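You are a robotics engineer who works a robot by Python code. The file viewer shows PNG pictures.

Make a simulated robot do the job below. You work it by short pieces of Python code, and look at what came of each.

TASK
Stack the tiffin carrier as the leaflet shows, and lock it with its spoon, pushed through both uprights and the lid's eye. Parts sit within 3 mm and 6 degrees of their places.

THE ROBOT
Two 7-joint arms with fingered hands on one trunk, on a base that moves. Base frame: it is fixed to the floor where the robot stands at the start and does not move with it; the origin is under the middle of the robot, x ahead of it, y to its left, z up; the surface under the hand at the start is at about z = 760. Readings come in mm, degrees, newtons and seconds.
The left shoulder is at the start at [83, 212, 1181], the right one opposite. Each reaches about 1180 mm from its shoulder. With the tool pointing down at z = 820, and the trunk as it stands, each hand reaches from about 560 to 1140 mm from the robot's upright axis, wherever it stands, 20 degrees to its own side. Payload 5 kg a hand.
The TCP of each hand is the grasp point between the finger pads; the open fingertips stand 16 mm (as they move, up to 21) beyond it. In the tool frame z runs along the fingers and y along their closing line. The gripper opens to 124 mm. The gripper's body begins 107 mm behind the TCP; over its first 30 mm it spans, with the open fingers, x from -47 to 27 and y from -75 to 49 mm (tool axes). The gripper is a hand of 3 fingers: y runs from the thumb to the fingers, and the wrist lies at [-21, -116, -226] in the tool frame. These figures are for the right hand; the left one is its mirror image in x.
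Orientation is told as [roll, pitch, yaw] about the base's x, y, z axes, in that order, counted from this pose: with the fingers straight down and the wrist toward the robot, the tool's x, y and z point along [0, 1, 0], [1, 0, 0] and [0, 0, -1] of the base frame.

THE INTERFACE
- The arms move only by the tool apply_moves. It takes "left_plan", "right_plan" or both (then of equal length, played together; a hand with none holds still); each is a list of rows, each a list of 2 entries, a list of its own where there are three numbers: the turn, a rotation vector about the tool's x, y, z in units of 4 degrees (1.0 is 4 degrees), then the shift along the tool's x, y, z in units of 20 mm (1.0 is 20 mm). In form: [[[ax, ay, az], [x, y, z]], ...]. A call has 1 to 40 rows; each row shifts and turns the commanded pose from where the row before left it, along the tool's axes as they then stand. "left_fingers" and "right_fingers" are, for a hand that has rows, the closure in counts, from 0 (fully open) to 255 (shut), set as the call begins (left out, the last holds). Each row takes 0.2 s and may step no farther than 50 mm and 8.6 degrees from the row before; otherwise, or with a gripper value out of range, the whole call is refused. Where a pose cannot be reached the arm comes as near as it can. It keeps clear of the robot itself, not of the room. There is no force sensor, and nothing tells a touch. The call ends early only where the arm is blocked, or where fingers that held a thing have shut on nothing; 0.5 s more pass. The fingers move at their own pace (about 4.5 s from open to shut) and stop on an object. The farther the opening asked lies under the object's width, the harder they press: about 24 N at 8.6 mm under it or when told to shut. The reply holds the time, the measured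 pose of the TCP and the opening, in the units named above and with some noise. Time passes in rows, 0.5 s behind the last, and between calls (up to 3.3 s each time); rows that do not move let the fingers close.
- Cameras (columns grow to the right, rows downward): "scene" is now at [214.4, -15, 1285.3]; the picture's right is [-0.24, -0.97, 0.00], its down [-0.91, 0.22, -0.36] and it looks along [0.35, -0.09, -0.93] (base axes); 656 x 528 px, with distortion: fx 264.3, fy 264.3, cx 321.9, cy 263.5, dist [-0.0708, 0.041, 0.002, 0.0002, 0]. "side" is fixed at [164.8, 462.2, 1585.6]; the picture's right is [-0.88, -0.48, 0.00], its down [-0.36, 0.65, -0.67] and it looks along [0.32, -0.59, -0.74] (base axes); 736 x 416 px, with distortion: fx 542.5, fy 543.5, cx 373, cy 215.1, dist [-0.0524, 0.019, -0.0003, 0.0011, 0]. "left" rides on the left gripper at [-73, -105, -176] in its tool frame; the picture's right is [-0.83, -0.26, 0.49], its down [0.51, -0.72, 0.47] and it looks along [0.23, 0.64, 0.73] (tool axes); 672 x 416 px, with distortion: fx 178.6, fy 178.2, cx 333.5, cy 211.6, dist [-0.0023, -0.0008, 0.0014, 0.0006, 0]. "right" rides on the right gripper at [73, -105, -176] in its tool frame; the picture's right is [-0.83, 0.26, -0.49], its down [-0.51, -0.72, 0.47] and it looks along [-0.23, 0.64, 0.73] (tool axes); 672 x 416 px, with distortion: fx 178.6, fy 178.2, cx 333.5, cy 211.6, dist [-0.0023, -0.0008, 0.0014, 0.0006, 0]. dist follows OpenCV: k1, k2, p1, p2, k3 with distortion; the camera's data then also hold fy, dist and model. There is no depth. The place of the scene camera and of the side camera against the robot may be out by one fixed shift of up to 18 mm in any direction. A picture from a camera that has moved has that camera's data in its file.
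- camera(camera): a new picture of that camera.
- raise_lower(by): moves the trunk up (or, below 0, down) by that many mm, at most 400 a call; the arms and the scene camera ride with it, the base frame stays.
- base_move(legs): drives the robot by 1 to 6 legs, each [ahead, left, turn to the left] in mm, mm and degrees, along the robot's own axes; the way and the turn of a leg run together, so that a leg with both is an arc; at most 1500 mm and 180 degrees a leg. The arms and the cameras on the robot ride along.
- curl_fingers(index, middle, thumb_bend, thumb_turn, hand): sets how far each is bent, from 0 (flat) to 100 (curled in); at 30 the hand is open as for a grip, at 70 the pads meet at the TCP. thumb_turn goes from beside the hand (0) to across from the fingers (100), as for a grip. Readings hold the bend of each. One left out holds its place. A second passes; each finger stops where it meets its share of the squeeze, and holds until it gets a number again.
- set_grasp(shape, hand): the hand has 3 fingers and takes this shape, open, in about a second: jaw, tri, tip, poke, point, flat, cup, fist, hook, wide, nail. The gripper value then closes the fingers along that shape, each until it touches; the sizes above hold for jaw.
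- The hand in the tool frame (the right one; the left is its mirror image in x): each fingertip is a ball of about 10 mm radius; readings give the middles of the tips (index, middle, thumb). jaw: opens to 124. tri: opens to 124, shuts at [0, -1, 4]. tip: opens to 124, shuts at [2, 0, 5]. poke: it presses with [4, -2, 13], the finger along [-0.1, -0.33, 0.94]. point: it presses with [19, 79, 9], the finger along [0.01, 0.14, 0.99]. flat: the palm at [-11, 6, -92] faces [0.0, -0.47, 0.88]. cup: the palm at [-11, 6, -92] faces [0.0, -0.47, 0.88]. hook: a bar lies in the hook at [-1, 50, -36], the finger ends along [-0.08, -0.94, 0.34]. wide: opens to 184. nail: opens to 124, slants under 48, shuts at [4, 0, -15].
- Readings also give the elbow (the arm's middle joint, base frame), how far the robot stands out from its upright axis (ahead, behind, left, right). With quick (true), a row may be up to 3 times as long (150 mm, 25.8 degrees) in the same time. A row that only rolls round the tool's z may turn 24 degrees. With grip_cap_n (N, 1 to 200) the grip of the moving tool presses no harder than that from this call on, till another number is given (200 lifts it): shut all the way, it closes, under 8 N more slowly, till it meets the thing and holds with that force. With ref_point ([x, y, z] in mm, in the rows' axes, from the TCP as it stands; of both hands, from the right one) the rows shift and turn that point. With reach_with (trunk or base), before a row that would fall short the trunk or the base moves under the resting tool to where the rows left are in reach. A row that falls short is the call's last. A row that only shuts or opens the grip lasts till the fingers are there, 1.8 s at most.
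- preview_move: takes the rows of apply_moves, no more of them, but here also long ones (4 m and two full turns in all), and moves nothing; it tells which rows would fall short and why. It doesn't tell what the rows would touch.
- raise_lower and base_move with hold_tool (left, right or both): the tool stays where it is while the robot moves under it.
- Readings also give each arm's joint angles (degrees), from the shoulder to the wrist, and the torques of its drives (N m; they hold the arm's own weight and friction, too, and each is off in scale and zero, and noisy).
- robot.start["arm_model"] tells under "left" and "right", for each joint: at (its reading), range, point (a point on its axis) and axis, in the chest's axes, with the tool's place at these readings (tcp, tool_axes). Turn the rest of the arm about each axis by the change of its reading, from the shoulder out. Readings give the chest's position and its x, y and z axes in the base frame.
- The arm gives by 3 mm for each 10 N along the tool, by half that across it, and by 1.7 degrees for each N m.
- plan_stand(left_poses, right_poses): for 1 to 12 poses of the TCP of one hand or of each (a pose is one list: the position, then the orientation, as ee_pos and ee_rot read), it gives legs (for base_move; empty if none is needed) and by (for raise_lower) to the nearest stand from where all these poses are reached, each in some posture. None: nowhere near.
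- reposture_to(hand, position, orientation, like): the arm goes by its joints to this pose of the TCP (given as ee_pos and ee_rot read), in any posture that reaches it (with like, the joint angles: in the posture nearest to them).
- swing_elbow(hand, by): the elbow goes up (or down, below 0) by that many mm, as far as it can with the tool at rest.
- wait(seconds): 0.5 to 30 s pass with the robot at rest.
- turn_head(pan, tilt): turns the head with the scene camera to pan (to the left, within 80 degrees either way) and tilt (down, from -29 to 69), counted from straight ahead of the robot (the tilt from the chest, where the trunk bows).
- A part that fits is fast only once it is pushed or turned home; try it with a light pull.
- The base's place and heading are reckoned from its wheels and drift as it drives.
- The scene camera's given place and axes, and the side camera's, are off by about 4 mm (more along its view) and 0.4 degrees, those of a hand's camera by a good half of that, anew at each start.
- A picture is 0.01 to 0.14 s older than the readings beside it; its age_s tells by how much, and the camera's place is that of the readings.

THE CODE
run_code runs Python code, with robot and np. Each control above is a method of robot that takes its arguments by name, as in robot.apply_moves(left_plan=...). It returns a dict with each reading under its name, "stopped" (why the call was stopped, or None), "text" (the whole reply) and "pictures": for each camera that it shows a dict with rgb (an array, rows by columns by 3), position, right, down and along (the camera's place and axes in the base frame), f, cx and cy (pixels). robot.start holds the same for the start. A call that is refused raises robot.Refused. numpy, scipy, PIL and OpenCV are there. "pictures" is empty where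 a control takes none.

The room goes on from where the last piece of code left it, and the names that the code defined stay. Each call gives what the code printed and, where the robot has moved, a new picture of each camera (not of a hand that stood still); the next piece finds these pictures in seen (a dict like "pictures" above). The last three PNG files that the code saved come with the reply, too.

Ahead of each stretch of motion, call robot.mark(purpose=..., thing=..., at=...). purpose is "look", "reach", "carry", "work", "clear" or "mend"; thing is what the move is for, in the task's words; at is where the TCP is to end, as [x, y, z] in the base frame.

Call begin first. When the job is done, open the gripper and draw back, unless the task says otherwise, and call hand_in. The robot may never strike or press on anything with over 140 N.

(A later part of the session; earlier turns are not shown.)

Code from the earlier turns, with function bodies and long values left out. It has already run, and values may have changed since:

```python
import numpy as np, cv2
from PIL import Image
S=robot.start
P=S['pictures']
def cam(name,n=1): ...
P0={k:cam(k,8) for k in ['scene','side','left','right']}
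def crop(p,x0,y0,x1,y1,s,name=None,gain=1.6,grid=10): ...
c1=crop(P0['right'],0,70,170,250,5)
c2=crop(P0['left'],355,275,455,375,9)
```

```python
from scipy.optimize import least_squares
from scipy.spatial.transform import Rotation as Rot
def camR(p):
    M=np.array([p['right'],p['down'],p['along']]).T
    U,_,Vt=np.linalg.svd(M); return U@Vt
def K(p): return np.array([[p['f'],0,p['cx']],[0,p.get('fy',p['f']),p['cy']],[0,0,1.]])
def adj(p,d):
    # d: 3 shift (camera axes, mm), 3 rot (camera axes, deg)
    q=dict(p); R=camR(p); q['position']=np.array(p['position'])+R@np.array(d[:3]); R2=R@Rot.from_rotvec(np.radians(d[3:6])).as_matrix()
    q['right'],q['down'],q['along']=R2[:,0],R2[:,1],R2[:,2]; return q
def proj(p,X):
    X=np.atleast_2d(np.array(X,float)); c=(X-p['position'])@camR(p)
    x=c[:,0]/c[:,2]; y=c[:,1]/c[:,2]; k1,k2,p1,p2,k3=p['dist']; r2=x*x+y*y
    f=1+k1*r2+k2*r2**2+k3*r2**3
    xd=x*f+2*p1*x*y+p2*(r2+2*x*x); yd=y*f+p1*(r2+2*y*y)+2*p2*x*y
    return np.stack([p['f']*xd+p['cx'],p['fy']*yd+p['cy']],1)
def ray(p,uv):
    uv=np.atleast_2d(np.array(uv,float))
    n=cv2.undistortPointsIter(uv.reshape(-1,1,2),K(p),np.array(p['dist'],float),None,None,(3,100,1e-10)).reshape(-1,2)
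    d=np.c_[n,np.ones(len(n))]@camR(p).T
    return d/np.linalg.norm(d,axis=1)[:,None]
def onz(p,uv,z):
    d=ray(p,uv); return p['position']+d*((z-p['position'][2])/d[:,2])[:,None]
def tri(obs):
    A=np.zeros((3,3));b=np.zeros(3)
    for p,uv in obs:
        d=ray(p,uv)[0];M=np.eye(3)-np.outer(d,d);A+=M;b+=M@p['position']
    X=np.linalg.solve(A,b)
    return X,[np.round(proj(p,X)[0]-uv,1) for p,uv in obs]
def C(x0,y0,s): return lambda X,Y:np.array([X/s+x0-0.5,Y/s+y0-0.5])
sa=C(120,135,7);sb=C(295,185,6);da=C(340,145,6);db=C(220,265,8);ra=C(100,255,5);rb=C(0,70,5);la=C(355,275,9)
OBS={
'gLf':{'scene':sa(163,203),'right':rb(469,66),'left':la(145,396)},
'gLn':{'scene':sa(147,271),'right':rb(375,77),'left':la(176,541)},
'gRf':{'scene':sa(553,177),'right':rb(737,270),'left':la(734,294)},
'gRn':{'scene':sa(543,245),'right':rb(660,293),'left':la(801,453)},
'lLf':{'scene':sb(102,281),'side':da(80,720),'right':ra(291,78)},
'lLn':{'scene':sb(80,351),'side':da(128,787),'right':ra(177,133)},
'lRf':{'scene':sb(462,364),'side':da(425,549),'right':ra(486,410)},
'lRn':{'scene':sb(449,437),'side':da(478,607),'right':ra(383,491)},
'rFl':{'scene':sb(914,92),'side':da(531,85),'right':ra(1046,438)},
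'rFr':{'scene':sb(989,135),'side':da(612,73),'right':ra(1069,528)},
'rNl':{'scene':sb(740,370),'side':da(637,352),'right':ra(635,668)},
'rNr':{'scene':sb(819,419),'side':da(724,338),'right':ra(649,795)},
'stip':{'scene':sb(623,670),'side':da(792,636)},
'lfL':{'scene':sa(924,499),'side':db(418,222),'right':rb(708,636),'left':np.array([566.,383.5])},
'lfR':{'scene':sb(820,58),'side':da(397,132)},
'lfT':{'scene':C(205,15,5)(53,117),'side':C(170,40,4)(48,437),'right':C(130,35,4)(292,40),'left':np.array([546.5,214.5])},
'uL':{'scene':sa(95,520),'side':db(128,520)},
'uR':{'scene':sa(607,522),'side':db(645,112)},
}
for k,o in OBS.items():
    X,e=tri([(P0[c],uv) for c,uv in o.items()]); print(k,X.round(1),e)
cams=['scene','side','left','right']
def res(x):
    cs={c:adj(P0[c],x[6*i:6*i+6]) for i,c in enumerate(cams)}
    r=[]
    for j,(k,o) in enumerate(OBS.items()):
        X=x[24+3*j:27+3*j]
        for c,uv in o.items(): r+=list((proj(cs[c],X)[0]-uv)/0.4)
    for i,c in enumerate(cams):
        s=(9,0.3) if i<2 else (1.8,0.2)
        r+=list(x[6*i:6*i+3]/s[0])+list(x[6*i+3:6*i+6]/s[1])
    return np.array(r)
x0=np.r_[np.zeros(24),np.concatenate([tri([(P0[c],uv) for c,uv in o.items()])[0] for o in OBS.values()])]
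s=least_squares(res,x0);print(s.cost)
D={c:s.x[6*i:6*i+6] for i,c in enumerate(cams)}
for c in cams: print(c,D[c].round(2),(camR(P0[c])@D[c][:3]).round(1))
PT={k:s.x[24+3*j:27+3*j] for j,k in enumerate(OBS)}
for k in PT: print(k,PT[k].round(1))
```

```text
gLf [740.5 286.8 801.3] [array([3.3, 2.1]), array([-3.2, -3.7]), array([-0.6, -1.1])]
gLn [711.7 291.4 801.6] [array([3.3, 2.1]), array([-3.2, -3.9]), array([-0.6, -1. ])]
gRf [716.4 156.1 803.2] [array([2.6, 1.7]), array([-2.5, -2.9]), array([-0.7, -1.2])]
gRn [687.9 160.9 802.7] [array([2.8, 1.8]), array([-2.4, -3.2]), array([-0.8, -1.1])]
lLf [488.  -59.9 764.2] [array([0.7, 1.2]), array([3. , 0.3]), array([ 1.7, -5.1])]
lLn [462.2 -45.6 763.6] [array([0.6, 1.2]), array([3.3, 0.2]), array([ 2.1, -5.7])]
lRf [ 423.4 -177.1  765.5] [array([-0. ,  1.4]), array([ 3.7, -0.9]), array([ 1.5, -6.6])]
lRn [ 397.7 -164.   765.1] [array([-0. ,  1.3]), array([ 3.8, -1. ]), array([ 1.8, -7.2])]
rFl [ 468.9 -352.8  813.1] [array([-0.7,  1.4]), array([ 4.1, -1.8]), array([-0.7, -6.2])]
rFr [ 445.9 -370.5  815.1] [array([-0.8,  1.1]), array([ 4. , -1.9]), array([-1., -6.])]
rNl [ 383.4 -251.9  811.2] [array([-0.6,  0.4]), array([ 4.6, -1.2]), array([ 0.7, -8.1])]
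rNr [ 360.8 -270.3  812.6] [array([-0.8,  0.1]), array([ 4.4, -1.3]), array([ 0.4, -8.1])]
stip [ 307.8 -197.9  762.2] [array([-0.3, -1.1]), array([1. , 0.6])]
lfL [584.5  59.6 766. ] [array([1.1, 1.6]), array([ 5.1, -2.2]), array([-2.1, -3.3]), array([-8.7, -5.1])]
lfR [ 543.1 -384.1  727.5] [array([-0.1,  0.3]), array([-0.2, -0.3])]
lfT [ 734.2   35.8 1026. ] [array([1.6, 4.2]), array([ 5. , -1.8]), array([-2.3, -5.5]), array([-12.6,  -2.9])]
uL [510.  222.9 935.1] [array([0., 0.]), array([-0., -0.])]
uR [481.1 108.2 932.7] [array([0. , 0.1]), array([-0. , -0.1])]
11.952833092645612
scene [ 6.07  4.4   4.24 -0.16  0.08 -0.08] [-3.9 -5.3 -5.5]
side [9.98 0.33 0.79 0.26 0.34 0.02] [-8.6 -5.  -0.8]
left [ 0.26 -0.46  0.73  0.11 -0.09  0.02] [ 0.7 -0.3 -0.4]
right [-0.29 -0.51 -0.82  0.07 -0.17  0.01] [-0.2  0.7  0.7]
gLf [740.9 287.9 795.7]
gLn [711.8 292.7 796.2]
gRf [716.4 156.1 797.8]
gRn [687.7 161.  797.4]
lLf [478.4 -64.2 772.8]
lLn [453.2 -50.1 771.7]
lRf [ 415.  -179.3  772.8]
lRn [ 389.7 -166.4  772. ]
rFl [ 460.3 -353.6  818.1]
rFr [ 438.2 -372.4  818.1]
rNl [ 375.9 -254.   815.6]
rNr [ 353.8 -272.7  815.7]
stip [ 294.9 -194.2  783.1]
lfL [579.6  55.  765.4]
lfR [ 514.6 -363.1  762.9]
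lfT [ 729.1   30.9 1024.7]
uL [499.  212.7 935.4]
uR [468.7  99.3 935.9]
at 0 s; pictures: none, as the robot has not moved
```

```python
R0=np.array([[0,1,0],[1,0,0],[0,0,-1.]]).T
def RM(rpy): return Rot.from_euler('xyz',rpy,degrees=True).as_matrix()@R0
def RPY(R): return Rot.from_matrix(R@R0.T).as_euler('xyz',degrees=True)
Q0={c:adj(P0[c],D[c]) for c in cams}
print('table',onz(Q0['scene'],[[55,353],[510,317],[122,120]],760).round(0))
print('spoon',onz(Q0['scene'],[sb(623,670),sb(1032,635),sb(1163,632),sb(1090,585),sb(1105,680)],783).round(1))
rp=[[407,-313,800,0,0,40],[407,-313,950,0,0,40],[484,156,1000,0,0,-15],[484,156,850,0,0,-15],[434,-115,820,0,0,61],[484,156,1020,0,0,75],[484,156,955,0,0,75],[272,-330,785,0,0,-9],[425,-65,925,0,0,-15],[462,72,925,0,0,-15]]
lp=[[714,224,785,0,0,-10],[714,224,980,0,0,-10],[484,156,1000,0,0,-15],[484,156,890,0,0,-15]]
print(robot.plan_stand(left_poses=lp,right_poses=rp))
AM=S['arm_model']
def fk(h,q):
    m=AM[h];R=np.eye(3);t=np.zeros(3);pts=[]
    for i in range(7):
        a=np.array(m['axis'][i]);a=a/np.linalg.norm(a);p=np.array(m['point'][i])
        pts.append(R@p+t)
        Ri=Rot.from_rotvec(a*np.radians(q[i]-m['at'][i])).as_matrix()
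        t=t+R@(p-Ri@p);R=R@Ri
    return R@np.array(m['tcp'])+t,R@np.array(m['tool_axes']).T,np.array(pts)
def ik(h,pos,R,cp,cR,q0=None,w=0.02):
    m=AM[h];rg=np.array(m['range']);q0=np.clip(m['at'] if q0 is None else q0,rg[:,0]+.5,rg[:,1]-.5)
    pc=cR.T@(np.array(pos)-cp);Rc=cR.T@R
    mid=rg.mean(1);hw=(rg[:,1]-rg[:,0])/2
    def f(q):
        p,Rr,_=fk(h,q)
        return np.r_[p-pc,np.degrees(Rot.from_matrix(Rr@Rc.T).as_rotvec())*4,w*0.2*(q-q0),1.0*((q-mid)/hw)**8]
    s=least_squares(f,q0,bounds=(rg[:,0],rg[:,1]))
    return s.x,np.linalg.norm(s.fun[:6]),fk(h,s.x)[2]@cR.T+cp
cp0=np.array(S['chest position']);cR0=np.array(S['chest axes']).T
for bx,by,bh,dz in [(-200,0,0,0),(-280,0,0,0),(-250,40,-10,0),(-200,0,0,100),(-250,40,-10,100)]:
    Rz=Rot.from_euler('z',bh,degrees=True).as_matrix();cp=Rz@cp0+[bx,by,dz];cR=Rz@cR0
    print(bx,by,bh,dz)
    for h,ps in (('right',rp),('left',lp)):
        q=None
        for p in ps:
            q,e,pts=ik(h,p[:3],RM(p[3:]),cp,cR,q);print('  ',h,p,q.round(0),round(e,1),pts[3].round(0))
```

```text
table [[ 349.  468.  760.]
 [ 204. -408.  760.]
 [ 953.  369.  760.]]
spoon [[ 295.6 -194.3  783. ]
 [ 273.9 -330.7  783. ]
 [ 264.1 -374.4  783. ]
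 [ 285.  -357.4  783. ]
 [ 254.  -348.   783. ]]
{'stopped': None, 'text': 'legs: [[-75.0, 75.0, 0.0]]\nby: 100.0', 'legs': [[-75.0, 75.0, 0.0]], 'by': 100.0, 'pictures': {}}
-200 0 0 0
   right [407, -313, 800, 0, 0, 40] [ 38.  53.  -6. 121.  64. -73. -10.] 0.0 [ -48. -589.  893.]
   right [407, -313, 950, 0, 0, 40] [ 54.  62.  -9. 125.  77. -80.  -0.] 0.0 [   4. -631.  984.]
   right [484, 156, 1000, 0, 0, -15] [133.  12. -97. 105.  65. -95. 108.] 0.0 [ 349. -275. 1273.]
   right [484, 156, 850, 0, 0, -15] [ 126.    9. -108.  104.   56.  -87.  116.] 0.0 [ 359. -257. 1211.]
   right [434, -115, 820, 0, 0, 61] [ 116.   57. -101.  119.   78.  -41.    3.] 0.0 [ 170. -594. 1146.]
   right [484, 156, 1020, 0, 0, 75] [126.  25. -89. 100.  95. -56.   1.] 0.0 [ 330. -379. 1221.]
   right [484, 156, 955, 0, 0, 75] [121.  25. -90. 101.  89. -53.   1.] 0.0 [ 331. -381. 1181.]
   right [272, -330, 785, 0, 0, -9] [ 77.  87. -77. 144.  26. -64.  83.] 9.1 [ -72. -688. 1147.]
   right [425, -65, 925, 0, 0, -15] [ 127.   40. -101.  130.   53.  -92.  107.] 0.0 [ 270. -492. 1215.]
   right [462, 72, 925, 0, 0, -15] [ 133.   20. -106.  116.   60.  -88.  114.] 0.0 [ 335. -346. 1266.]
   left [714, 224, 785, 0, 0, -10] [ 71.  20. -19.  82.  26. -78.   6.] 0.0 [200. 363. 855.]
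   left [714, 224, 980, 0, 0, -10] [ 89.  30. -32.  86.  41. -88.  17.] 0.0 [259. 431. 981.]
   left [484, 156, 1000, 0, 0, -15] [ 94.  51. -51. 124.  57. -88.  46.] 0.0 [ 181.  565. 1054.]
   left [484, 156, 890, 0, 0, -15] [ 87.  53. -58. 124.  48. -78.  48.] 0.0 [ 152.  576. 1022.]
-280 0 0 0
   right [407, -313, 800, 0, 0, 40] [ 51.  49. -15. 110.  64. -75. -13.] 0.0 [ -57. -565.  888.]
   right [407, -313, 950, 0, 0, 40] [ 67.  56. -20. 114.  74. -81.  -4.] 0.0 [ -10. -603.  977.]
   right [484, 156, 1000, 0, 0, -15] [127.  11. -92.  94.  59. -94.  97.] 0.0 [ 276. -268. 1230.]
   right [484, 156, 850, 0, 0, -15] [ 121.   10. -103.   93.   53.  -85.  104.] 0.0 [ 280. -258. 1174.]
   right [434, -115, 820, 0, 0, 61] [108.  52. -90. 106.  84. -46.  -8.] 0.0 [ 118. -565. 1108.]
   right [484, 156, 1020, 0, 0, 75] [122.  21. -83.  86.  96. -61. -10.] 0.0 [ 263. -346. 1188.]
   right [484, 156, 955, 0, 0, 75] [117.  21. -84.  87.  93. -58. -11.] 0.0 [ 261. -348. 1152.]
   right [272, -330, 785, 0, 0, -9] [ 95.  81. -89. 136.  30. -65.  80.] 0.0 [ -97. -678. 1131.]
   right [425, -65, 925, 0, 0, -15] [124.  39. -97. 119.  52. -88.  98.] 0.0 [ 198. -482. 1196.]
   right [462, 72, 925, 0, 0, -15] [ 129.   20. -103.  105.   58.  -86.  104.] 0.0 [ 260. -345. 1234.]
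   left [714, 224, 785, 0, 0, -10] [ 81.  15. -19.  63.  25. -71.  -0.] 0.0 [178. 324. 904.]
   left [714, 224, 980, 0, 0, -10] [ 94.  19. -24.  68.  33. -85.   5.] 0.0 [222. 354. 998.]
   left [484, 156, 1000, 0, 0, -15] [ 93.  43. -47. 112.  54. -89.  37.] 0.0 [ 136.  520. 1027.]
   left [484, 156, 890, 0, 0, -15] [ 86.  46. -53. 111.  48. -78.  39.] 0.0 [105. 534. 995.]
-250 40 -10 0
   right [407, -313, 800, 0, 0, 40] [ 59.  43. -23. 108.  64. -77. -18.] 0.0 [ -67. -527.  877.]
   right [407, -313, 950, 0, 0, 40] [ 76.  50. -29. 111.  75. -83.  -8.] 0.0 [ -23. -574.  972.]
   right [484, 156, 1000, 0, 0, -15] [127.   4. -91.  96.  59. -93.  96.] 0.0 [ 264. -266. 1231.]
   right [484, 156, 850, 0, 0, -15] [ 121.    3. -102.   94.   52.  -84.  103.] 0.0 [ 268. -256. 1170.]
   right [434, -115, 820, 0, 0, 61] [105.  44. -86. 105.  85. -50. -13.] 0.0 [  92. -546. 1083.]
   right [484, 156, 1020, 0, 0, 75] [120.  13. -80.  87.  96. -63. -13.] 0.0 [ 249. -336. 1174.]
   right [484, 156, 955, 0, 0, 75] [115.  13. -82.  87.  92. -60. -13.] 0.0 [ 246. -338. 1138.]
   right [272, -330, 785, 0, 0, -9] [ 90.  74. -82. 134.  33. -65.  71.] 0.0 [-142. -651. 1098.]
   right [425, -65, 925, 0, 0, -15] [121.  32. -94. 119.  51. -88.  94.] 0.0 [ 173. -477. 1179.]
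   right [462, 72, 925, 0, 0, -15] [ 128.   14. -101.  106.   57.  -86.  101.] 0.0 [ 244. -343. 1228.]
   left [714, 224, 785, 0, 0, -10] [ 70.  25. -13.  79.  25. -77.   7.] 0.0 [200. 373. 864.]
   left [714, 224, 980, 0, 0, -10] [ 87.  35. -26.  83.  39. -88.  16.] 0.0 [258. 431. 983.]
   left [484, 156, 1000, 0, 0, -15] [ 90.  56. -46. 122.  56. -89.  47.] 0.0 [ 188.  568. 1054.]
   left [484, 156, 890, 0, 0, -15] [ 83.  59. -52. 121.  47. -78.  49.] 0.0 [ 160.  583. 1028.]
-200 0 0 100
   right [407, -313, 800, 0, 0, 40] [ 33.  51. -12. 116.  60. -63. -14.] 0.0 [ -71. -581.  979.]
   right [407, -313, 950, 0, 0, 40] [ 43.  59.  -9. 123.  69. -73.  -5.] 0.0 [ -32. -618. 1041.]
   right [484, 156, 1000, 0, 0, -15] [122.  12. -97. 105.  53. -95. 109.] 0.0 [ 358. -274. 1279.]
   right [484, 156, 850, 0, 0, -15] [ 114.    9. -108.  100.   45.  -87.  115.] 0.0 [ 355. -256. 1211.]
   right [434, -115, 820, 0, 0, 61] [ 109.   54. -105.  113.   70.  -33.    4.] 0.0 [ 181. -579. 1205.]
   right [484, 156, 1020, 0, 0, 75] [120.  25. -93. 101.  88. -50.   1.] 0.0 [ 331. -380. 1271.]
   right [484, 156, 955, 0, 0, 75] [115.  24. -94.  99.  83. -48.   0.] 0.0 [ 329. -377. 1227.]
   right [272, -330, 785, 0, 0, -9] [ 84.  81. -98. 137.   9. -62.  93.] 0.0 [ -36. -679. 1212.]
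   right [425, -65, 925, 0, 0, -15] [ 116.   40. -103.  128.   41.  -91.  108.] 0.0 [ 271. -489. 1236.]
   right [462, 72, 925, 0, 0, -15] [ 122.   20. -108.  114.   49.  -89.  115.] 0.0 [ 344. -343. 1276.]
   left [714, 224, 785, 0, 0, -10] [ 67.  18. -19.  75.  24. -68.   3.] 0.0 [177. 348. 927.]
   left [714, 224, 980, 0, 0, -10] [ 79.  24. -24.  85.  32. -84.  11.] 0.0 [ 230.  394. 1005.]
   left [484, 156, 1000, 0, 0, -15] [ 75.  45. -40. 124.  44. -88.  39.] 0.0 [ 144.  536. 1043.]
   left [484, 156, 890, 0, 0, -15] [ 67.  47. -46. 120.  36. -77.  40.] 0.0 [ 107.  542. 1015.]
-250 40 -10 100
   right [407, -313, 800, 0, 0, 40] [ 53.  40. -24. 102.  61. -70. -24.] 0.0 [ -92. -505.  945.]
   right [407, -313, 950, 0, 0, 40] [ 64.  46. -25. 109.  68. -78. -14.] 0.0 [ -53. -548. 1011.]
   right [484, 156, 1000, 0, 0, -15] [115.   4. -90.  96.  47. -94.  95.] 0.0 [ 264. -266. 1225.]
   right [484, 156, 850, 0, 0, -15] [ 108.    3. -100.   90.   39.  -84.  100.] 0.0 [ 254. -254. 1165.]
   right [434, -115, 820, 0, 0, 61] [ 97.  42. -86. 100.  80. -45. -17.] 0.0 [  85. -531. 1125.]
   right [484, 156, 1020, 0, 0, 75] [112.  13. -82.  87.  89. -60. -14.] 0.0 [ 243. -337. 1207.]
   right [484, 156, 955, 0, 0, 75] [107.  13. -84.  86.  86. -56. -16.] 0.0 [ 236. -335. 1172.]
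   right [272, -330, 785, 0, 0, -9] [ 73.  69. -75. 127.  22. -60.  73.] 0.0 [-144. -636. 1136.]
   right [425, -65, 925, 0, 0, -15] [105.  32. -89. 117.  38. -89.  90.] 0.0 [ 158. -473. 1165.]
   right [462, 72, 925, 0, 0, -15] [115.  14. -99. 104.  44. -87. 100.] 0.0 [ 242. -344. 1222.]
   left [714, 224, 785, 0, 0, -10] [ 66.  23. -13.  73.  24. -67.   5.] 0.0 [178. 362. 937.]
   left [714, 224, 980, 0, 0, -10] [ 77.  29. -17.  82.  31. -83.  11.] 0.0 [ 229.  399. 1011.]
   left [484, 156, 1000, 0, 0, -15] [ 70.  50. -33. 121.  43. -88.  40.] 0.0 [ 151.  543. 1048.]
   left [484, 156, 890, 0, 0, -15] [ 62.  51. -38. 118.  36. -77.  42.] 0.0 [ 117.  552. 1022.]
at 0 s; pictures: scene, side
```

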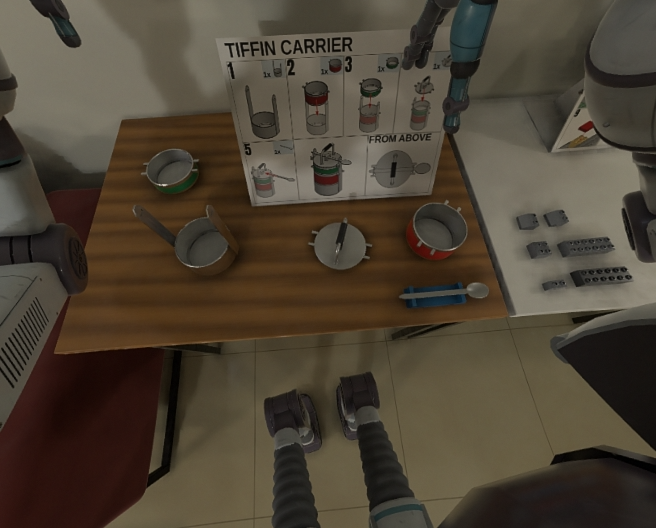

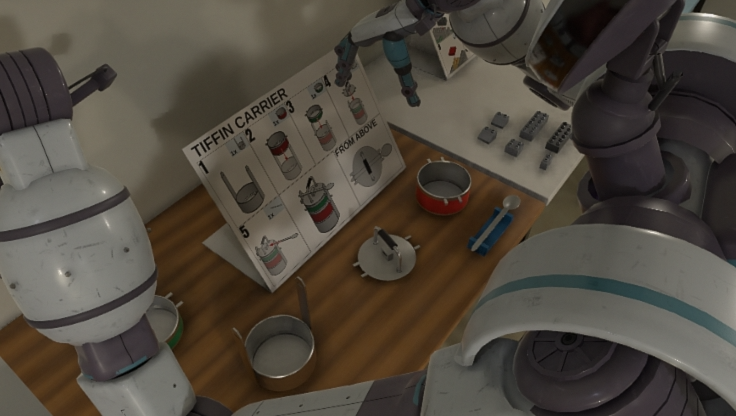

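```python
from scipy.ndimage import map_coordinates, gaussian_filter1d
def img(p,ch):
    a=p['f32'] if 'f32' in p else p['rgb'].astype(float)
    return a@np.array(ch,float)
def search(p,q,X,T,Nout,mode,rng=3.0,ch=(0,0,1),minc=5):
    # returns uv,n,ok ; q corrected cam ; mode 'ridge' or 'edge'(falling outward) or 'rise'
    I=img(p,ch);uv=proj(q,X);t=proj(q,X+T*0.5)-uv;t/=np.linalg.norm(t,axis=1)[:,None]
    n=np.c_[-t[:,1],t[:,0]];o=proj(q,X+Nout*0.5)-uv;n*=np.sign((n*o).sum(1))[:,None]
    ss=np.arange(-rng-2,rng+2.01,0.1);out=[];ok=[]
    depth=(X-q['position'])@q['along']
    for a,b,c,dp in zip(uv,n,t,depth):
        if dp<20 or not(4<a[0]<I.shape[1]-5 and 4<a[1]<I.shape[0]-5): out.append(a);ok.append(False);continue
        pr=np.mean([map_coordinates(I,[a[1]+ss*b[1]+k*c[1],a[0]+ss*b[0]+k*c[0]],order=1,mode='nearest') for k in(-.7,0,.7)],0)
        if mode=='ridge': g=-gaussian_filter1d(pr,11,order=2,mode='nearest')*100
        elif mode=='edge': g=-gaussian_filter1d(pr,5,order=1,mode='nearest')*10
        elif mode=='rise': g=gaussian_filter1d(pr,5,order=1,mode='nearest')*10
        else: g=np.abs(gaussian_filter1d(pr,5,order=1,mode='nearest')*10)
        g=g[20:-20];i=np.argmax(g);out.append(a+b*ss[20+i]);ok.append(0<i<len(g)-1 and g[i]>minc)
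    return np.array(out),n,np.array(ok)
ANG=np.radians(np.arange(0,360,5.))
def uvv(yaw):
    a=np.radians(yaw);return np.array([np.cos(a),np.sin(a),0]),np.array([-np.sin(a),np.cos(a),0])
EZ=np.array([0,0,1.])
def f_rim(o,r):
    A=ANG[np.abs(np.sin(ANG))>0.4]+np.radians(o[3]);N=np.c_[np.cos(A),np.sin(A),0*A]
    return np.array(o[:3])+r*N,np.c_[-np.sin(A),np.cos(A),0*A],N
def f_lug(o,w,dz):
    u,v=uvv(o[3]);X=[];N=[]
    for a in(-1,1):
        for b in(-1,1):
            for d in(58.5,60.5,62.5): X.append(np.array(o[:3])+a*d*u+b*w*v+dz*EZ);N.append(b*v)
    return np.array(X),np.tile(u,(len(X),1)),np.array(N)
G={'frame':np.array([484,156,816,75.]),'red':np.array([407,-313,818,-49.7]),'green':np.array([714,224.4,798,79.5]),'lid':np.array([434,-115,772,61.2]),
   'r':np.array([55.]),'rl':np.array([55.]),'lw':np.array([14.5]),'ldz':np.array([-1.]),'ldzl':np.array([0.])}
for c in cams: G['c_'+c]=D[c].copy();G['b_'+c]=np.zeros(1)
def feat(name):
    o,k=name.split('.')
    if k=='rim': return lambda g:f_rim(g[o],g['rl' if o=='lid' else 'r'][0])
    if k=='lug': return lambda g:f_lug(g[o],g['lw'][0],g['ldzl' if o=='lid' else 'ldz'][0])
SH=[dict(c='scene',p=P0['scene'],f=['frame.rim','red.rim','green.rim','lid.rim','red.lug','green.lug','lid.lug']),
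dict(c='side',p=P0['side'],f=['frame.rim','red.rim','lid.rim','red.lug','lid.lug']),
dict(c='right',p=P0['right'],f=['frame.rim','red.rim','green.rim','lid.rim','red.lug','green.lug','lid.lug']),
dict(c='left',p=P0['left'],f=['green.rim','green.lug'])]
def overlay(p,pts,box,s,name=None,gain=1.6,lines=()):
    c=crop(p,*box,s,None,gain)
    for uv,col in pts:
        for a in uv:
            if np.all(np.abs(a)<5000): cv2.circle(c,(int((a[0]-box[0]+.5)*s*16),int((a[1]-box[1]+.5)*s*16)),24,col,-1,cv2.LINE_AA,4)
    for uv,col in lines:
        cv2.polylines(c,[((np.array(uv)-box[:2]+.5)*s*16).astype(np.int32)],False,col,1,cv2.LINE_AA,4)
    if name: Image.fromarray(c).save(name)
    return c
def solve(G,keys,resf,loss='soft_l1'):
    sz=[len(G[k]) for k in keys];ix=np.r_[0,np.cumsum(sz)]
    def un(x):
        g=dict(G)
        for i,k in enumerate(keys): g[k]=x[ix[i]:ix[i+1]]
        return g
    s=least_squares(lambda x:resf(un(x)),np.concatenate([G[k] for k in keys]).astype(float),loss=loss,f_scale=1.5,x_scale='jac')
    sd=np.sqrt(np.diag(np.linalg.pinv(s.jac.T@s.jac)))
    return un(s.x),{k:sd[ix[i]:ix[i+1]] for i,k in enumerate(keys)},s
for k in ['lfL','lfT','lfR','uL','uR','stip']: G[k]=PT[k].copy()
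for it in range(3):
    M=[]
    for sh in SH:
        q=adj(sh['p'],G['c_'+sh['c']])
        for fn in sh['f']:
            X,T,N=feat(fn)(G);uv,n,ok=search(sh['p'],q,X,T,N,'edge' if 'rim' in fn else 'ridge',3 if it==0 else 1.5)
            M.append((sh,fn,uv,n,ok))
    def rf(g):
        r=[]
        for sh,fn,uv,n,ok in M:
            q=adj(sh['p'],g['c_'+sh['c']]);e=((proj(q,feat(fn)(g)[0])-uv)*n).sum(1)+(g['b_'+sh['c']][0] if ('rim' in fn and 'lid' not in fn) else 0)
            r.append(e[ok]/0.4)
        for k in ['lfL','lfT','lfR','uL','uR','stip']:
            for c,uv in OBS[k].items(): r.append((proj(adj(P0[c],g['c_'+c]),g[k])[0]-uv)/0.5)
        for i,c in enumerate(cams):
            s=(9,0.3) if i<2 else (1.8,0.2)
            r+=[g['c_'+c][:3]/s[0],g['c_'+c][3:]/s[1],g['b_'+c]/0.2]
        return np.concatenate(r)
    G,sd,s=solve(G,list(G),rf);print(s.cost,len(s.fun))
for k in G: print(k,G[k].round(2),sd[k].round(2))
for sh,box,sc,nm in [(SH[0],(120,135,480,290),4,'a.png'),(SH[1],(220,145,490,400),4,'b.png'),(SH[2],(0,70,330,416),3,'c.png')]:
    q=adj(sh['p'],G['c_'+sh['c']])
    overlay(sh['p'],[(proj(q,feat(fn)(G)[0]),(0,255,255)) for fn in sh['f']],box,sc,nm)
```

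```text
146.40251243883438 746
94.62099816606658 747
95.0379586713656 747
frame [   485.24    155.32    813.9  -20445.93] [1.63000e+00 1.90000e+00 2.84000e+00 3.14046e+03]
red [ 405.24 -314.43  817.09  -49.78] [1.85 2.29 2.94 0.19]
green [713.61 225.17 795.76  79.8 ] [2.01 2.2  3.11 0.2 ]
lid [ 432.24 -115.46  767.67   61.69] [1.71 1.63 3.07 0.21]
r [55.35] [0.4]
rl [55.35] [0.34]
lw [14.26] [0.12]
ldz [-1.57] [0.32]
ldzl [3.03] [0.4]
c_scene [ 8.56  5.51  4.2  -0.29 -0.06 -0.1 ] [1.84 2.37 1.8  0.14 0.12 0.13]
b_scene [0.13] [0.09]
c_side [ 8.55 -3.37  0.06 -0.01  0.51  0.02] [3.11 2.98 4.48 0.14 0.16 0.13]
b_side [0.2] [0.1]
c_left [ 0.11  0.16  0.54  0.1  -0.02  0.09] [1.64 1.42 1.56 0.17 0.17 0.16]
b_left [0.23] [0.14]
c_right [ 0.09 -0.67 -0.44 -0.16 -0.3  -0.11] [1.48 1.69 1.48 0.14 0.13 0.12]
b_right [0.11] [0.11]
lfL [578.11  55.   763.66] [1.71 1.71 3.28]
lfT [ 728.51   30.35 1023.1 ] [1.76 1.56 1.85]
lfR [ 512.32 -363.33  761.2 ] [3.09 4.7  5.82]
uL [498.48 212.33 934.43] [1.89 2.17 2.5 ]
uR [467.95  98.62 934.49] [1.88 1.79 2.59]
stip [ 292.95 -195.33  780.95] [2.37 2.81 4.74]
at 0 s; pictures: a.png, b.png, c.png
```

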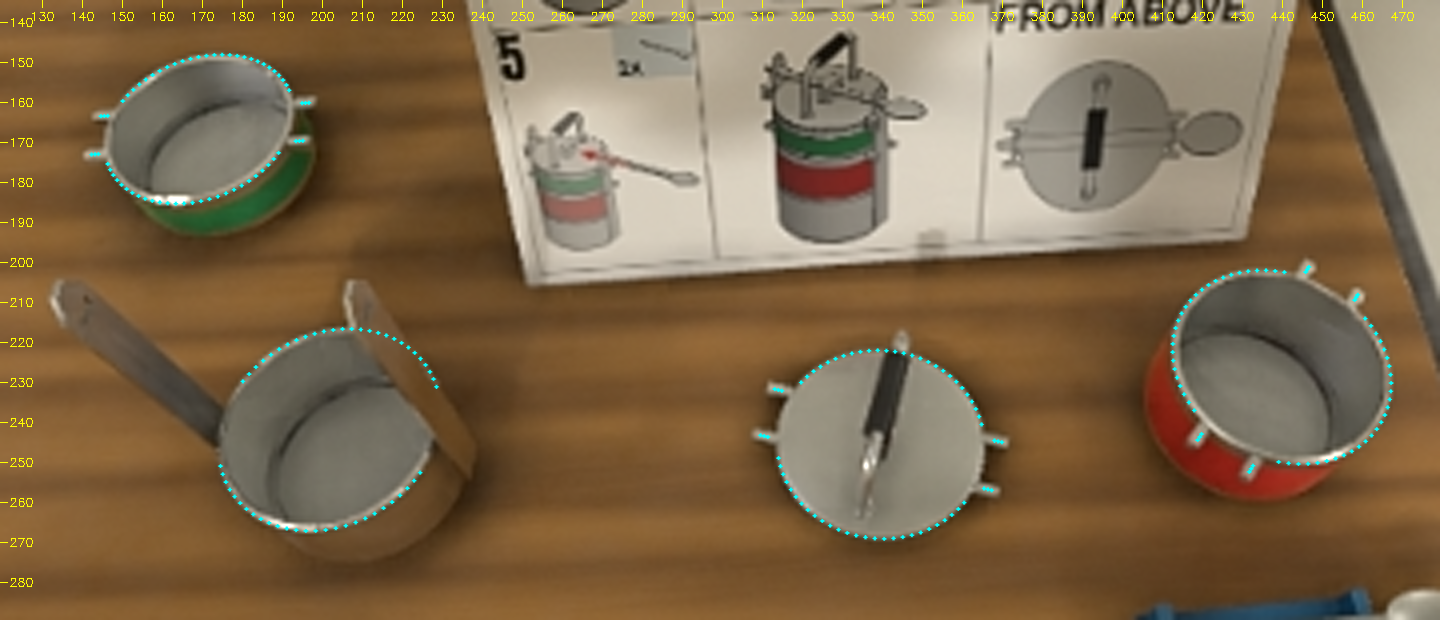

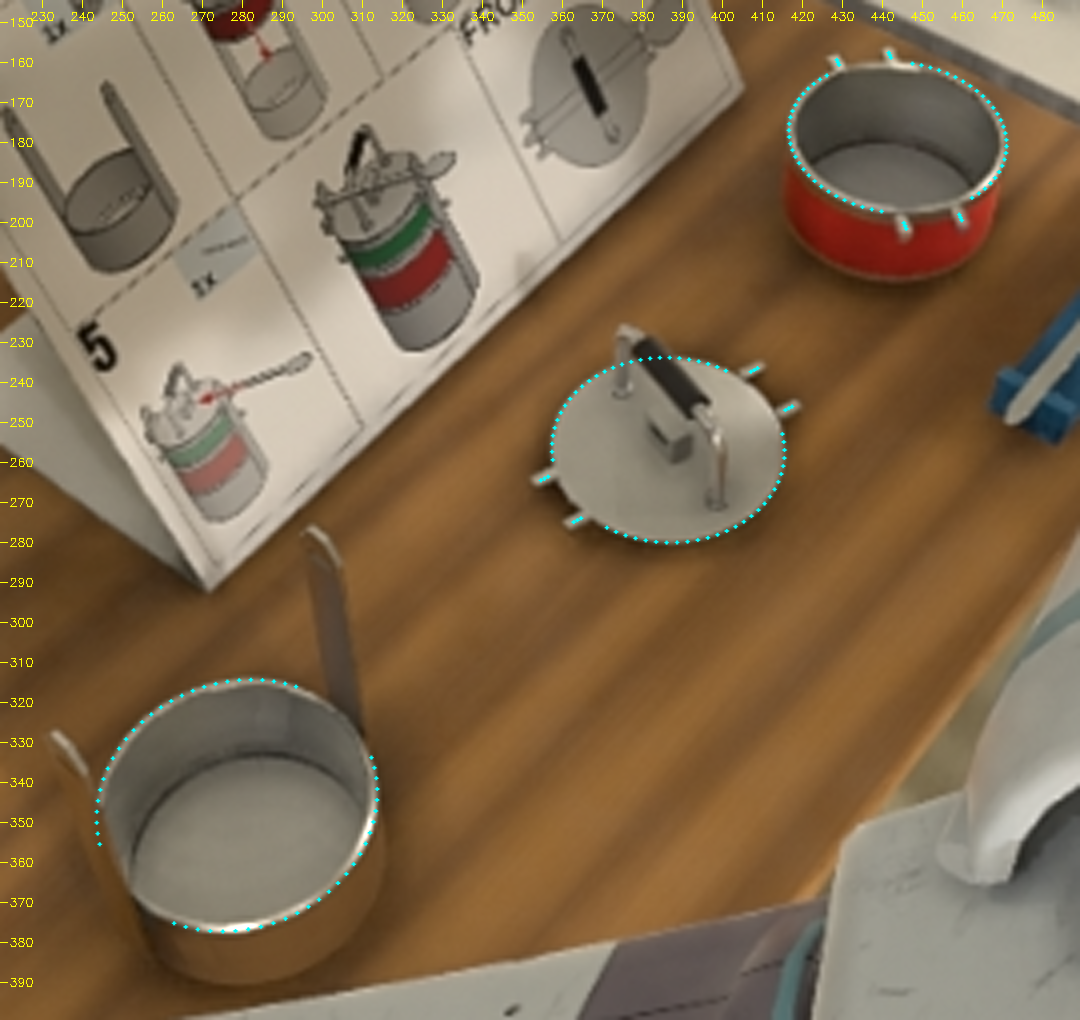

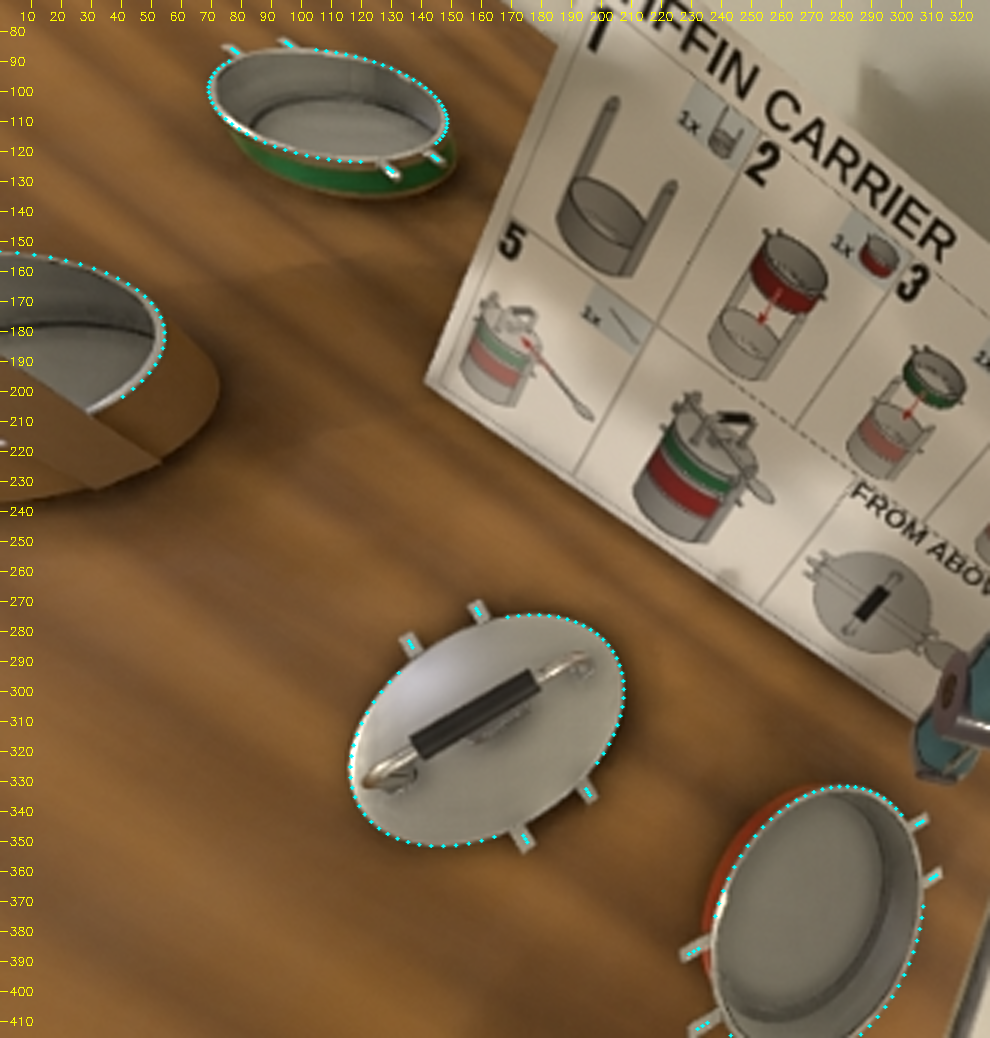

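```python
G['frame'][3]=75.0
Q0={c:adj(P0[c],G['c_'+c]) for c in cams}
def onplane(p,uv,P_,n):
    d=ray(p,uv);return p['position']+d*(((np.array(P_)-p['position'])@n)/(d@n))[:,None]
def loc(o,X):
    u,v=uvv(o[3]);X=np.atleast_2d(X);d=X-o[:3];return np.c_[d@u,d@v,X[:,2]]
def wld(o,L):
    u,v=uvv(o[3]);L=np.atleast_2d(np.array(L,float));return np.array([o[0],o[1],0])+L[:,:1]*u+L[:,1:2]*v+L[:,2:]*EZ
print('upright foot',loc(G['frame'],onz(Q0['right'],[rb(268,771),rb(160,817)],761)).round(1))
print('tops',loc(G['frame'],[G['uL'],G['uR']]).round(1))
for nm,o in {'sleeve far':[('scene',sb(297,227)),('side',da(244,510)),('right',ra(392,208))],'sleeve near':[('scene',sb(263,349)),('side',da(331,611)),('right',ra(196,322))],
 'foot far':[('side',da(213,588)),('right',ra(470,188))],'foot near':[('scene',sb(246,466)),('side',da(355,752)),('right',ra(168,378))],
 'bowl neck':[('scene',sb(1032,635)),('side',da(1000,383))],'bowl end':[('scene',sb(1163,632)),('side',da(1062,303))],'tip':[('scene',sb(623,670)),('side',da(792,636))]}.items():
    X,e=tri([(Q0[c],uv) for c,uv in o]);print(nm,X.round(1),loc(G['lid'],X).round(1),e)
u,v=uvv(G['lid'][3])
print('eye',loc(G['lid'],onplane(Q0['side'],[da(252,622),da(252,655),da(290,697),da(289,665),da(257,638),da(279,664)],G['lid'][:3]+5*u,u)).round(1))
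def circ(o,r,z):
    A=np.radians(np.arange(0,361,5.));return np.c_[o[0]+r*np.cos(A),o[1]+r*np.sin(A),z+0*A]
def upr(o,a,w=10,zt=934.5):
    return wld(o,[[a,-w,761],[a,-w,zt-8],[a,-w+5,zt],[a,w-5,zt],[a,w,zt-8],[a,w,761]])
F=G['frame']
L=[upr(F,57.5),upr(F,-60),circ(F,54,761),circ(F,54,766)]
c1=overlay(P0['scene'],[],(125,195,245,285),8,lines=[(proj(Q0['scene'],l),(0,255,255)) for l in L]);
L=[upr(F,-57.5),upr(F,60),circ(F,54,761)]
c2=overlay(P0['side'],[],(220,270,340,395),8,lines=[(proj(Q0['side'],l),(0,255,255)) for l in L]);
Image.fromarray(c1).save('a.png');Image.fromarray(c2).save('b.png')
L=[circ(G['red'],54,761),circ(G['red'],54,766)]
overlay(P0['side'],[],(405,150,485,225),12,'c.png',lines=[(proj(Q0['side'],l),(0,255,255)) for l in L]);
```

```text
upright foot [[-53.1 -10.1 761. ]
 [-53.5  12.1 761. ]]
tops [[ 58.5   2.  934.4]
 [-59.2   2.  934.5]]
sleeve far [ 452.2 -126.5  823.2] [[-3.000e-01 -2.290e+01  8.232e+02]] [array([0.1, 0.2]), array([ 0.2, -0.1]), array([ 0.1, -0.6])]
sleeve near [ 412.8 -105.   820.9] [[ -0.   22.1 820.9]] [array([0.4, 0.3]), array([-0.6, -0.2]), array([-0.5,  0.2])]
foot far [ 467.  -133.5  768.6] [[ 6.000e-01 -3.920e+01  7.686e+02]] [array([-0.1, -0. ]), array([-0.1,  0.2])]
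foot near [396.2 -96.9 768.4] [[ -0.8  40.5 768.4]] [array([ 0. , -0.4]), array([0.4, 0.3]), array([-0., -0.])]
bowl neck [ 271.4 -333.2  778.7] [[-268.    38.3  778.7]] [array([0.1, 0.4]), array([-0.3, -0.1])]
bowl end [ 262.3 -371.2  787.1] [[-305.8   28.4  787.1]] [array([-0.2, -0.4]), array([0.4, 0.1])]
tip [ 293.  -195.4  780.9] [[-136.4   84.7  780.9]] [array([0.1, 0.3]), array([-0.3, -0.1])]
eye [[  5.  -10.  784.8]
 [  5.   -9.4 768.5]
 [  5.   11.9 770.1]
 [  5.   10.7 785.1]
 [  5.   -7.  779.8]
 [  5.    5.4 779.9]]
at 0 s; pictures: a.png, b.png, c.png
```

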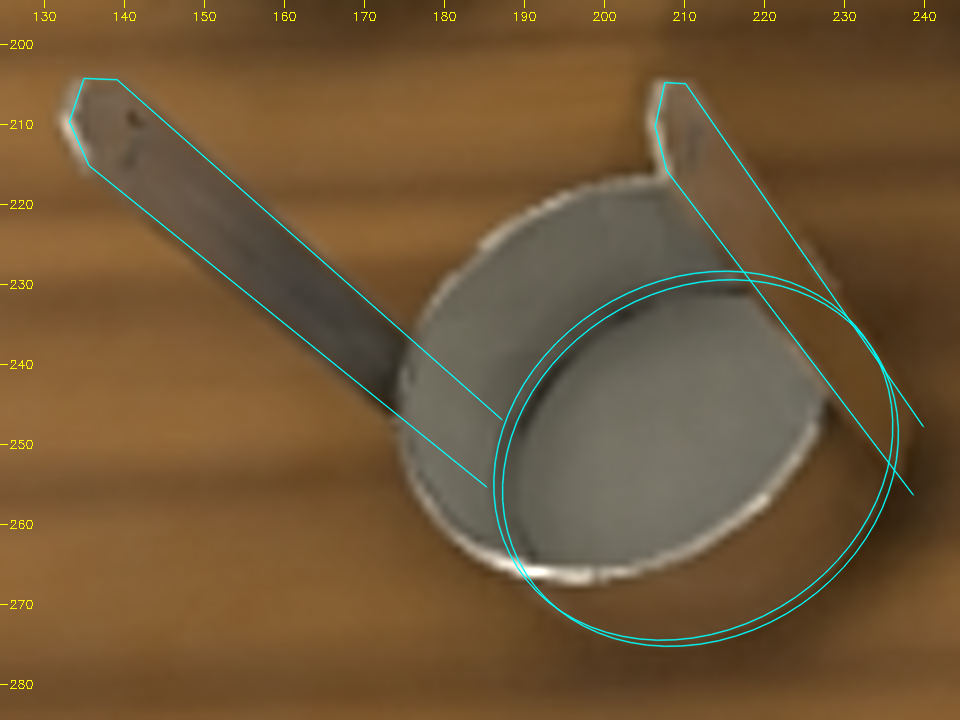

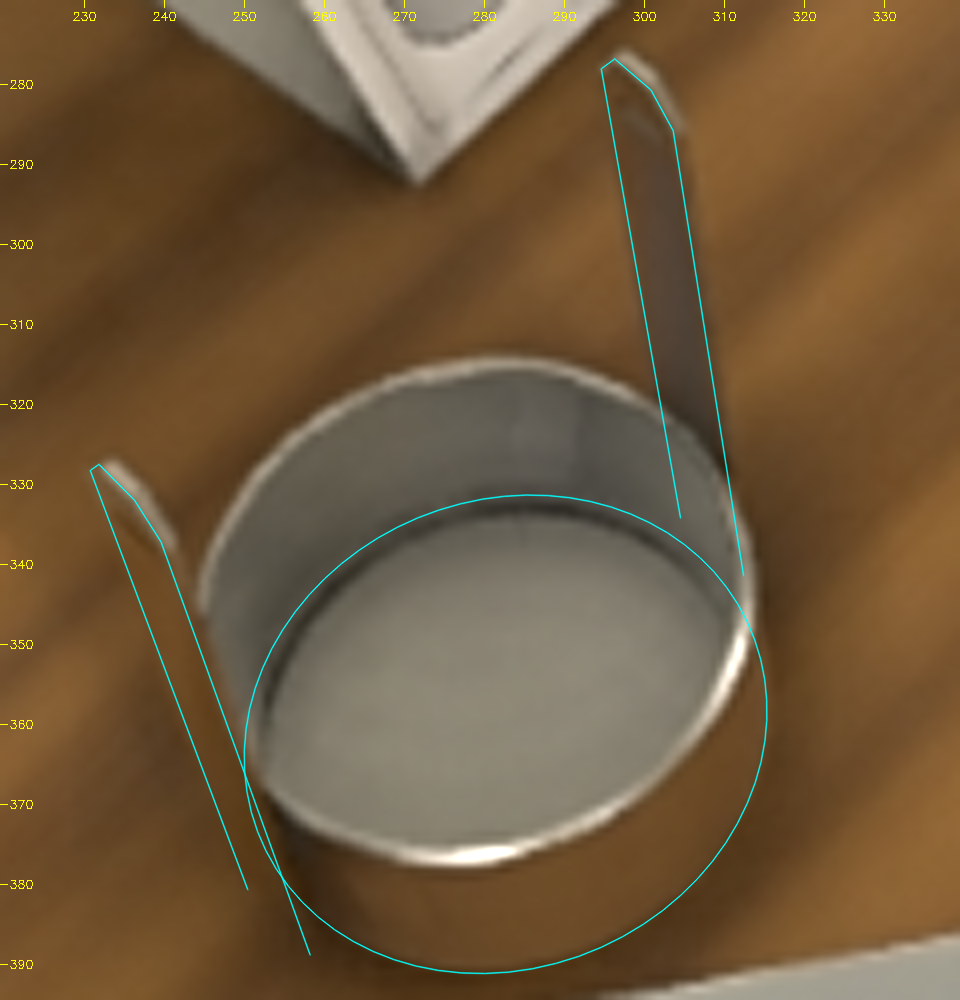

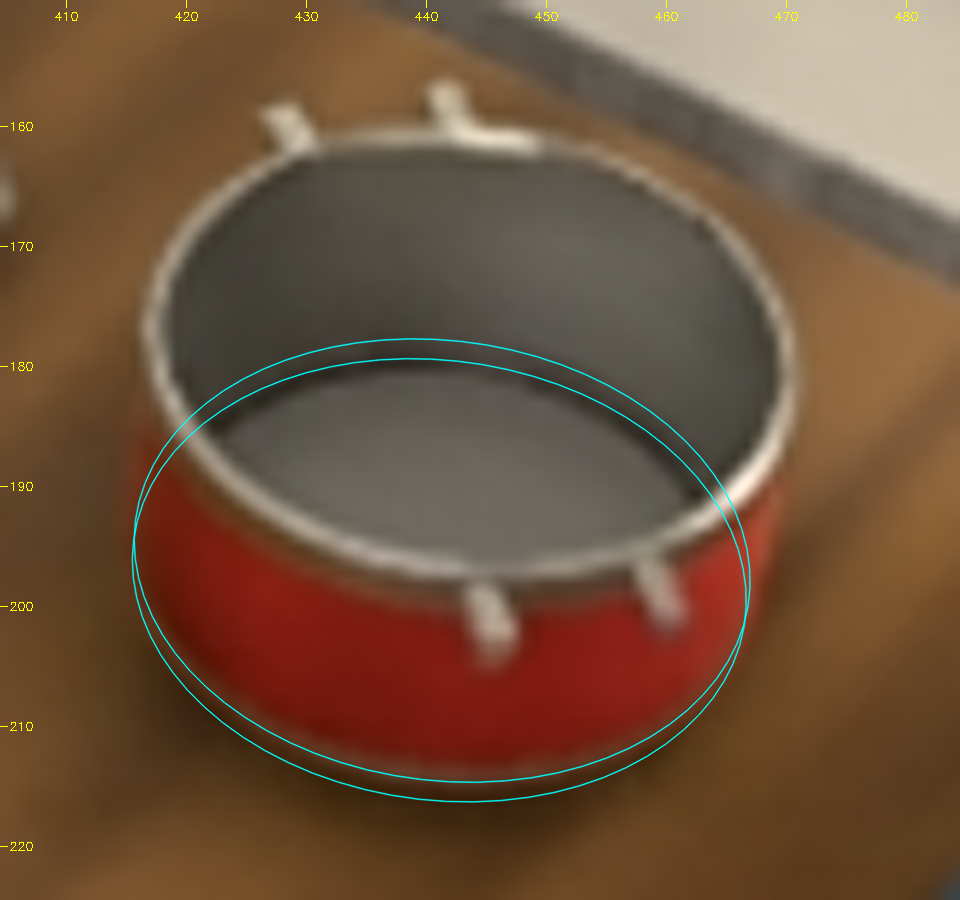

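```python
robot.mark(purpose="reach",thing="red tin",at=[236,-315,1019])
r=robot.base_move(legs=[[-250,20,-10]]);print(r['text'])
robot.mark(purpose="look",thing="tiffin carrier",at=[float(a) for a in r['right_ee_pos']])
r=robot.turn_head(pan=3,tilt=54);print(r['text'])
LAST=r
```

```text
clock: 2.3
left_ee_pos: [558.0, 132.4, 1054.6]
left_ee_rot: [0.1, -0.1, -9.5]
left_gripper_width: 123.4
left_shape: jaw
left_bend: [30.0, 30.0, 30.0, 97.0]
left_fingertips: [[-9.5, 69.8, 4.2], [15.7, 70.8, 5.1], [0.4, -71.5, 1.5]]
left_joint angles: [81.1, 20.8, -13.4, 109.0, 25.4, -115.1, 20.7]
left_joint torques: [45.05, 6.84, 8.46, 9.61, -0.32, 2.13, 0.49]
left_elbow: [252.6, 337.5, 915.7]
right_ee_pos: [236.4, -310.9, 1019.2]
right_ee_rot: [0.0, 0.1, -9.4]
right_gripper_width: 123.8
right_shape: jaw
right_bend: [30.0, 30.0, 30.0, 97.0]
right_fingertips: [[8.6, 71.1, 3.6], [-15.6, 71.5, 5.1], [-0.3, -71.5, 1.3]]
right_joint angles: [64.2, 52.0, -9.9, 143.8, 55.4, -112.1, 49.0]
right_joint torques: [22.41, 19.79, 12.97, 1.48, -0.86, 0.99, -0.09]
right_elbow: [-71.2, -577.4, 948.8]
trunk travel left (down, up): [-375.0, 189.0]
robot x, y, heading: [-249.1, 39.4, -9.5]
stands out: [878.0, 279.0, 456.0, 679.0]
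chest position: [-186.5, 30.5, 1190.6]
chest axes: [[0.8441, -0.1391, -0.5179], [0.1627, 0.9867, 0.0], [0.511, -0.0843, 0.8554]]
head pan, tilt: [-13.8, 68.7]
clock: 3.5
left_ee_pos: [557.3, 131.8, 1054.0]
left_ee_rot: [0.1, 0.0, -9.5]
left_gripper_width: 123.4
left_shape: jaw
left_bend: [30.0, 30.0, 30.0, 97.0]
left_fingertips: [[-9.5, 69.8, 4.2], [15.7, 70.8, 5.1], [0.4, -71.5, 1.5]]
left_joint angles: [81.1, 20.8, -13.4, 109.0, 25.4, -115.1, 20.7]
left_joint torques: [45.44, 7.54, 7.91, 9.55, -0.32, 1.99, 0.47]
left_elbow: [252.6, 337.5, 915.7]
right_ee_pos: [236.9, -310.9, 1018.8]
right_ee_rot: [0.0, 0.2, -9.4]
right_gripper_width: 123.8
right_shape: jaw
right_bend: [30.0, 30.0, 30.0, 97.0]
right_fingertips: [[8.6, 71.1, 3.6], [-15.6, 71.5, 5.1], [-0.3, -71.5, 1.3]]
right_joint angles: [64.2, 52.0, -9.9, 143.8, 55.4, -112.1, 49.0]
right_joint torques: [22.96, 19.27, 12.92, 0.87, -0.88, 0.89, -0.02]
right_elbow: [-71.2, -577.4, 948.8]
trunk travel left (down, up): [-375.0, 189.0]
robot x, y, heading: [-249.3, 39.5, -9.5]
stands out: [879.0, 278.0, 456.0, 679.0]
chest position: [-185.4, 29.9, 1190.6]
chest axes: [[0.8437, -0.1391, -0.5185], [0.1627, 0.9867, 0.0], [0.5116, -0.0843, 0.8551]]
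head pan, tilt: [2.9, 54.0]
at 4 s; pictures: scene, right, left, side
```

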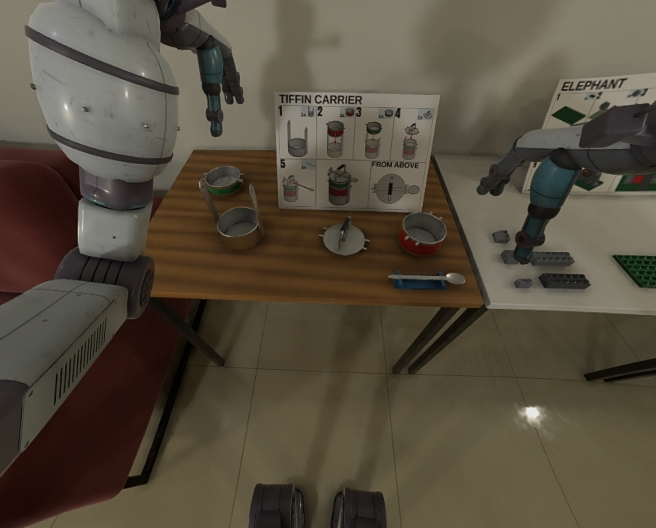

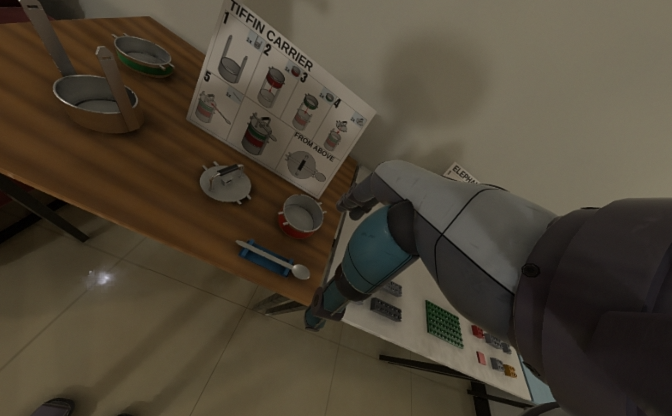

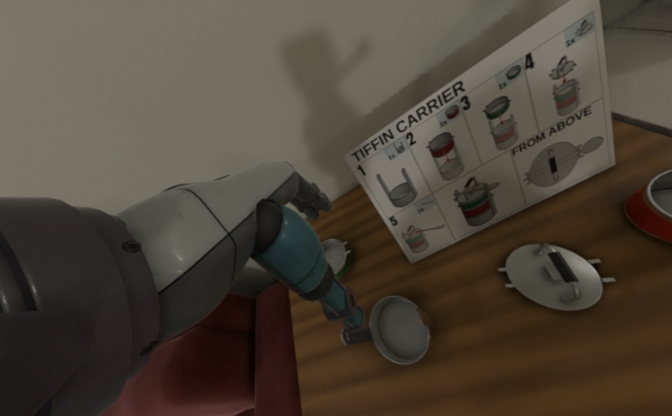

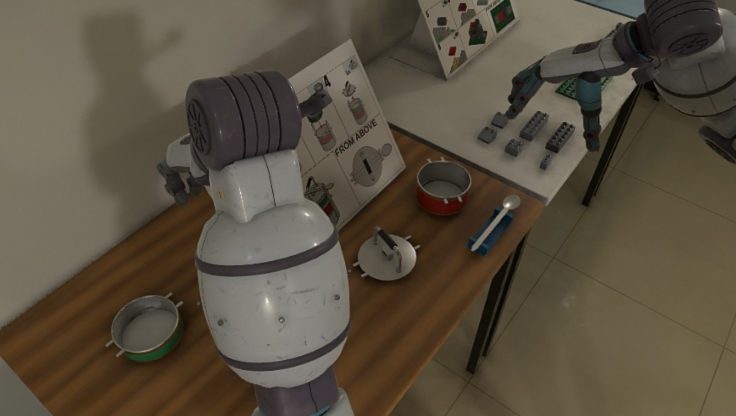

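```python
P1={k:cam(k,8) for k in cams}
for k in cams: print(k,P1[k]['position'],P1[k]['along'],seen[k]['position'])
for h in ['left','right']:
    for rr,pp in ((S,P0),(LAST,P1)):
        R=RM(rr[h+'_ee_rot']);print(h,(R.T@(pp[h]['position']-rr[h+'_ee_pos'])).round(1),np.degrees(Rot.from_matrix(R.T@camR(pp[h])).as_rotvec()).round(2))
print(robot.camera(camera='left').keys())
crop(P1['right'],10,0,190,145,7,'a.png');crop(P1['left'],330,280,445,375,10,'b.png');crop(P1['scene'],190,160,275,255,11,'c.png');
```

```text
scene [ -15.2    6.9 1304.4] [ 0.584  -0.0662 -0.809 ] [ -15.2    6.9 1304.4]
side [ 164.8  462.2 1585.6] [ 0.3216 -0.5864 -0.7435] [ 164.8  462.2 1585.6]
left [ 443.6   75.6 1229.7] [ 0.6699  0.125  -0.7318] [ 443.6   75.6 1229.7]
right [ 146.  -223.1 1194.8] [ 0.5924 -0.3311 -0.7344] [ 146.  -223.1 1194.8]
left [ -73.4 -104.5 -175.2] [ -31.82  -48.7  -144.33]
left [ -73.9 -102.9 -175.8] [ -31.78  -48.83 -144.35]
right [  72.8 -102.9 -174.3] [-31.93  48.84 144.07]
right [  71.8 -104.6 -175.6] [-31.64  48.87 144.17]
dict_keys(['stopped', 'text', 'taken', 'pictures'])
at 4 s; pictures: a.png, b.png, c.png
```

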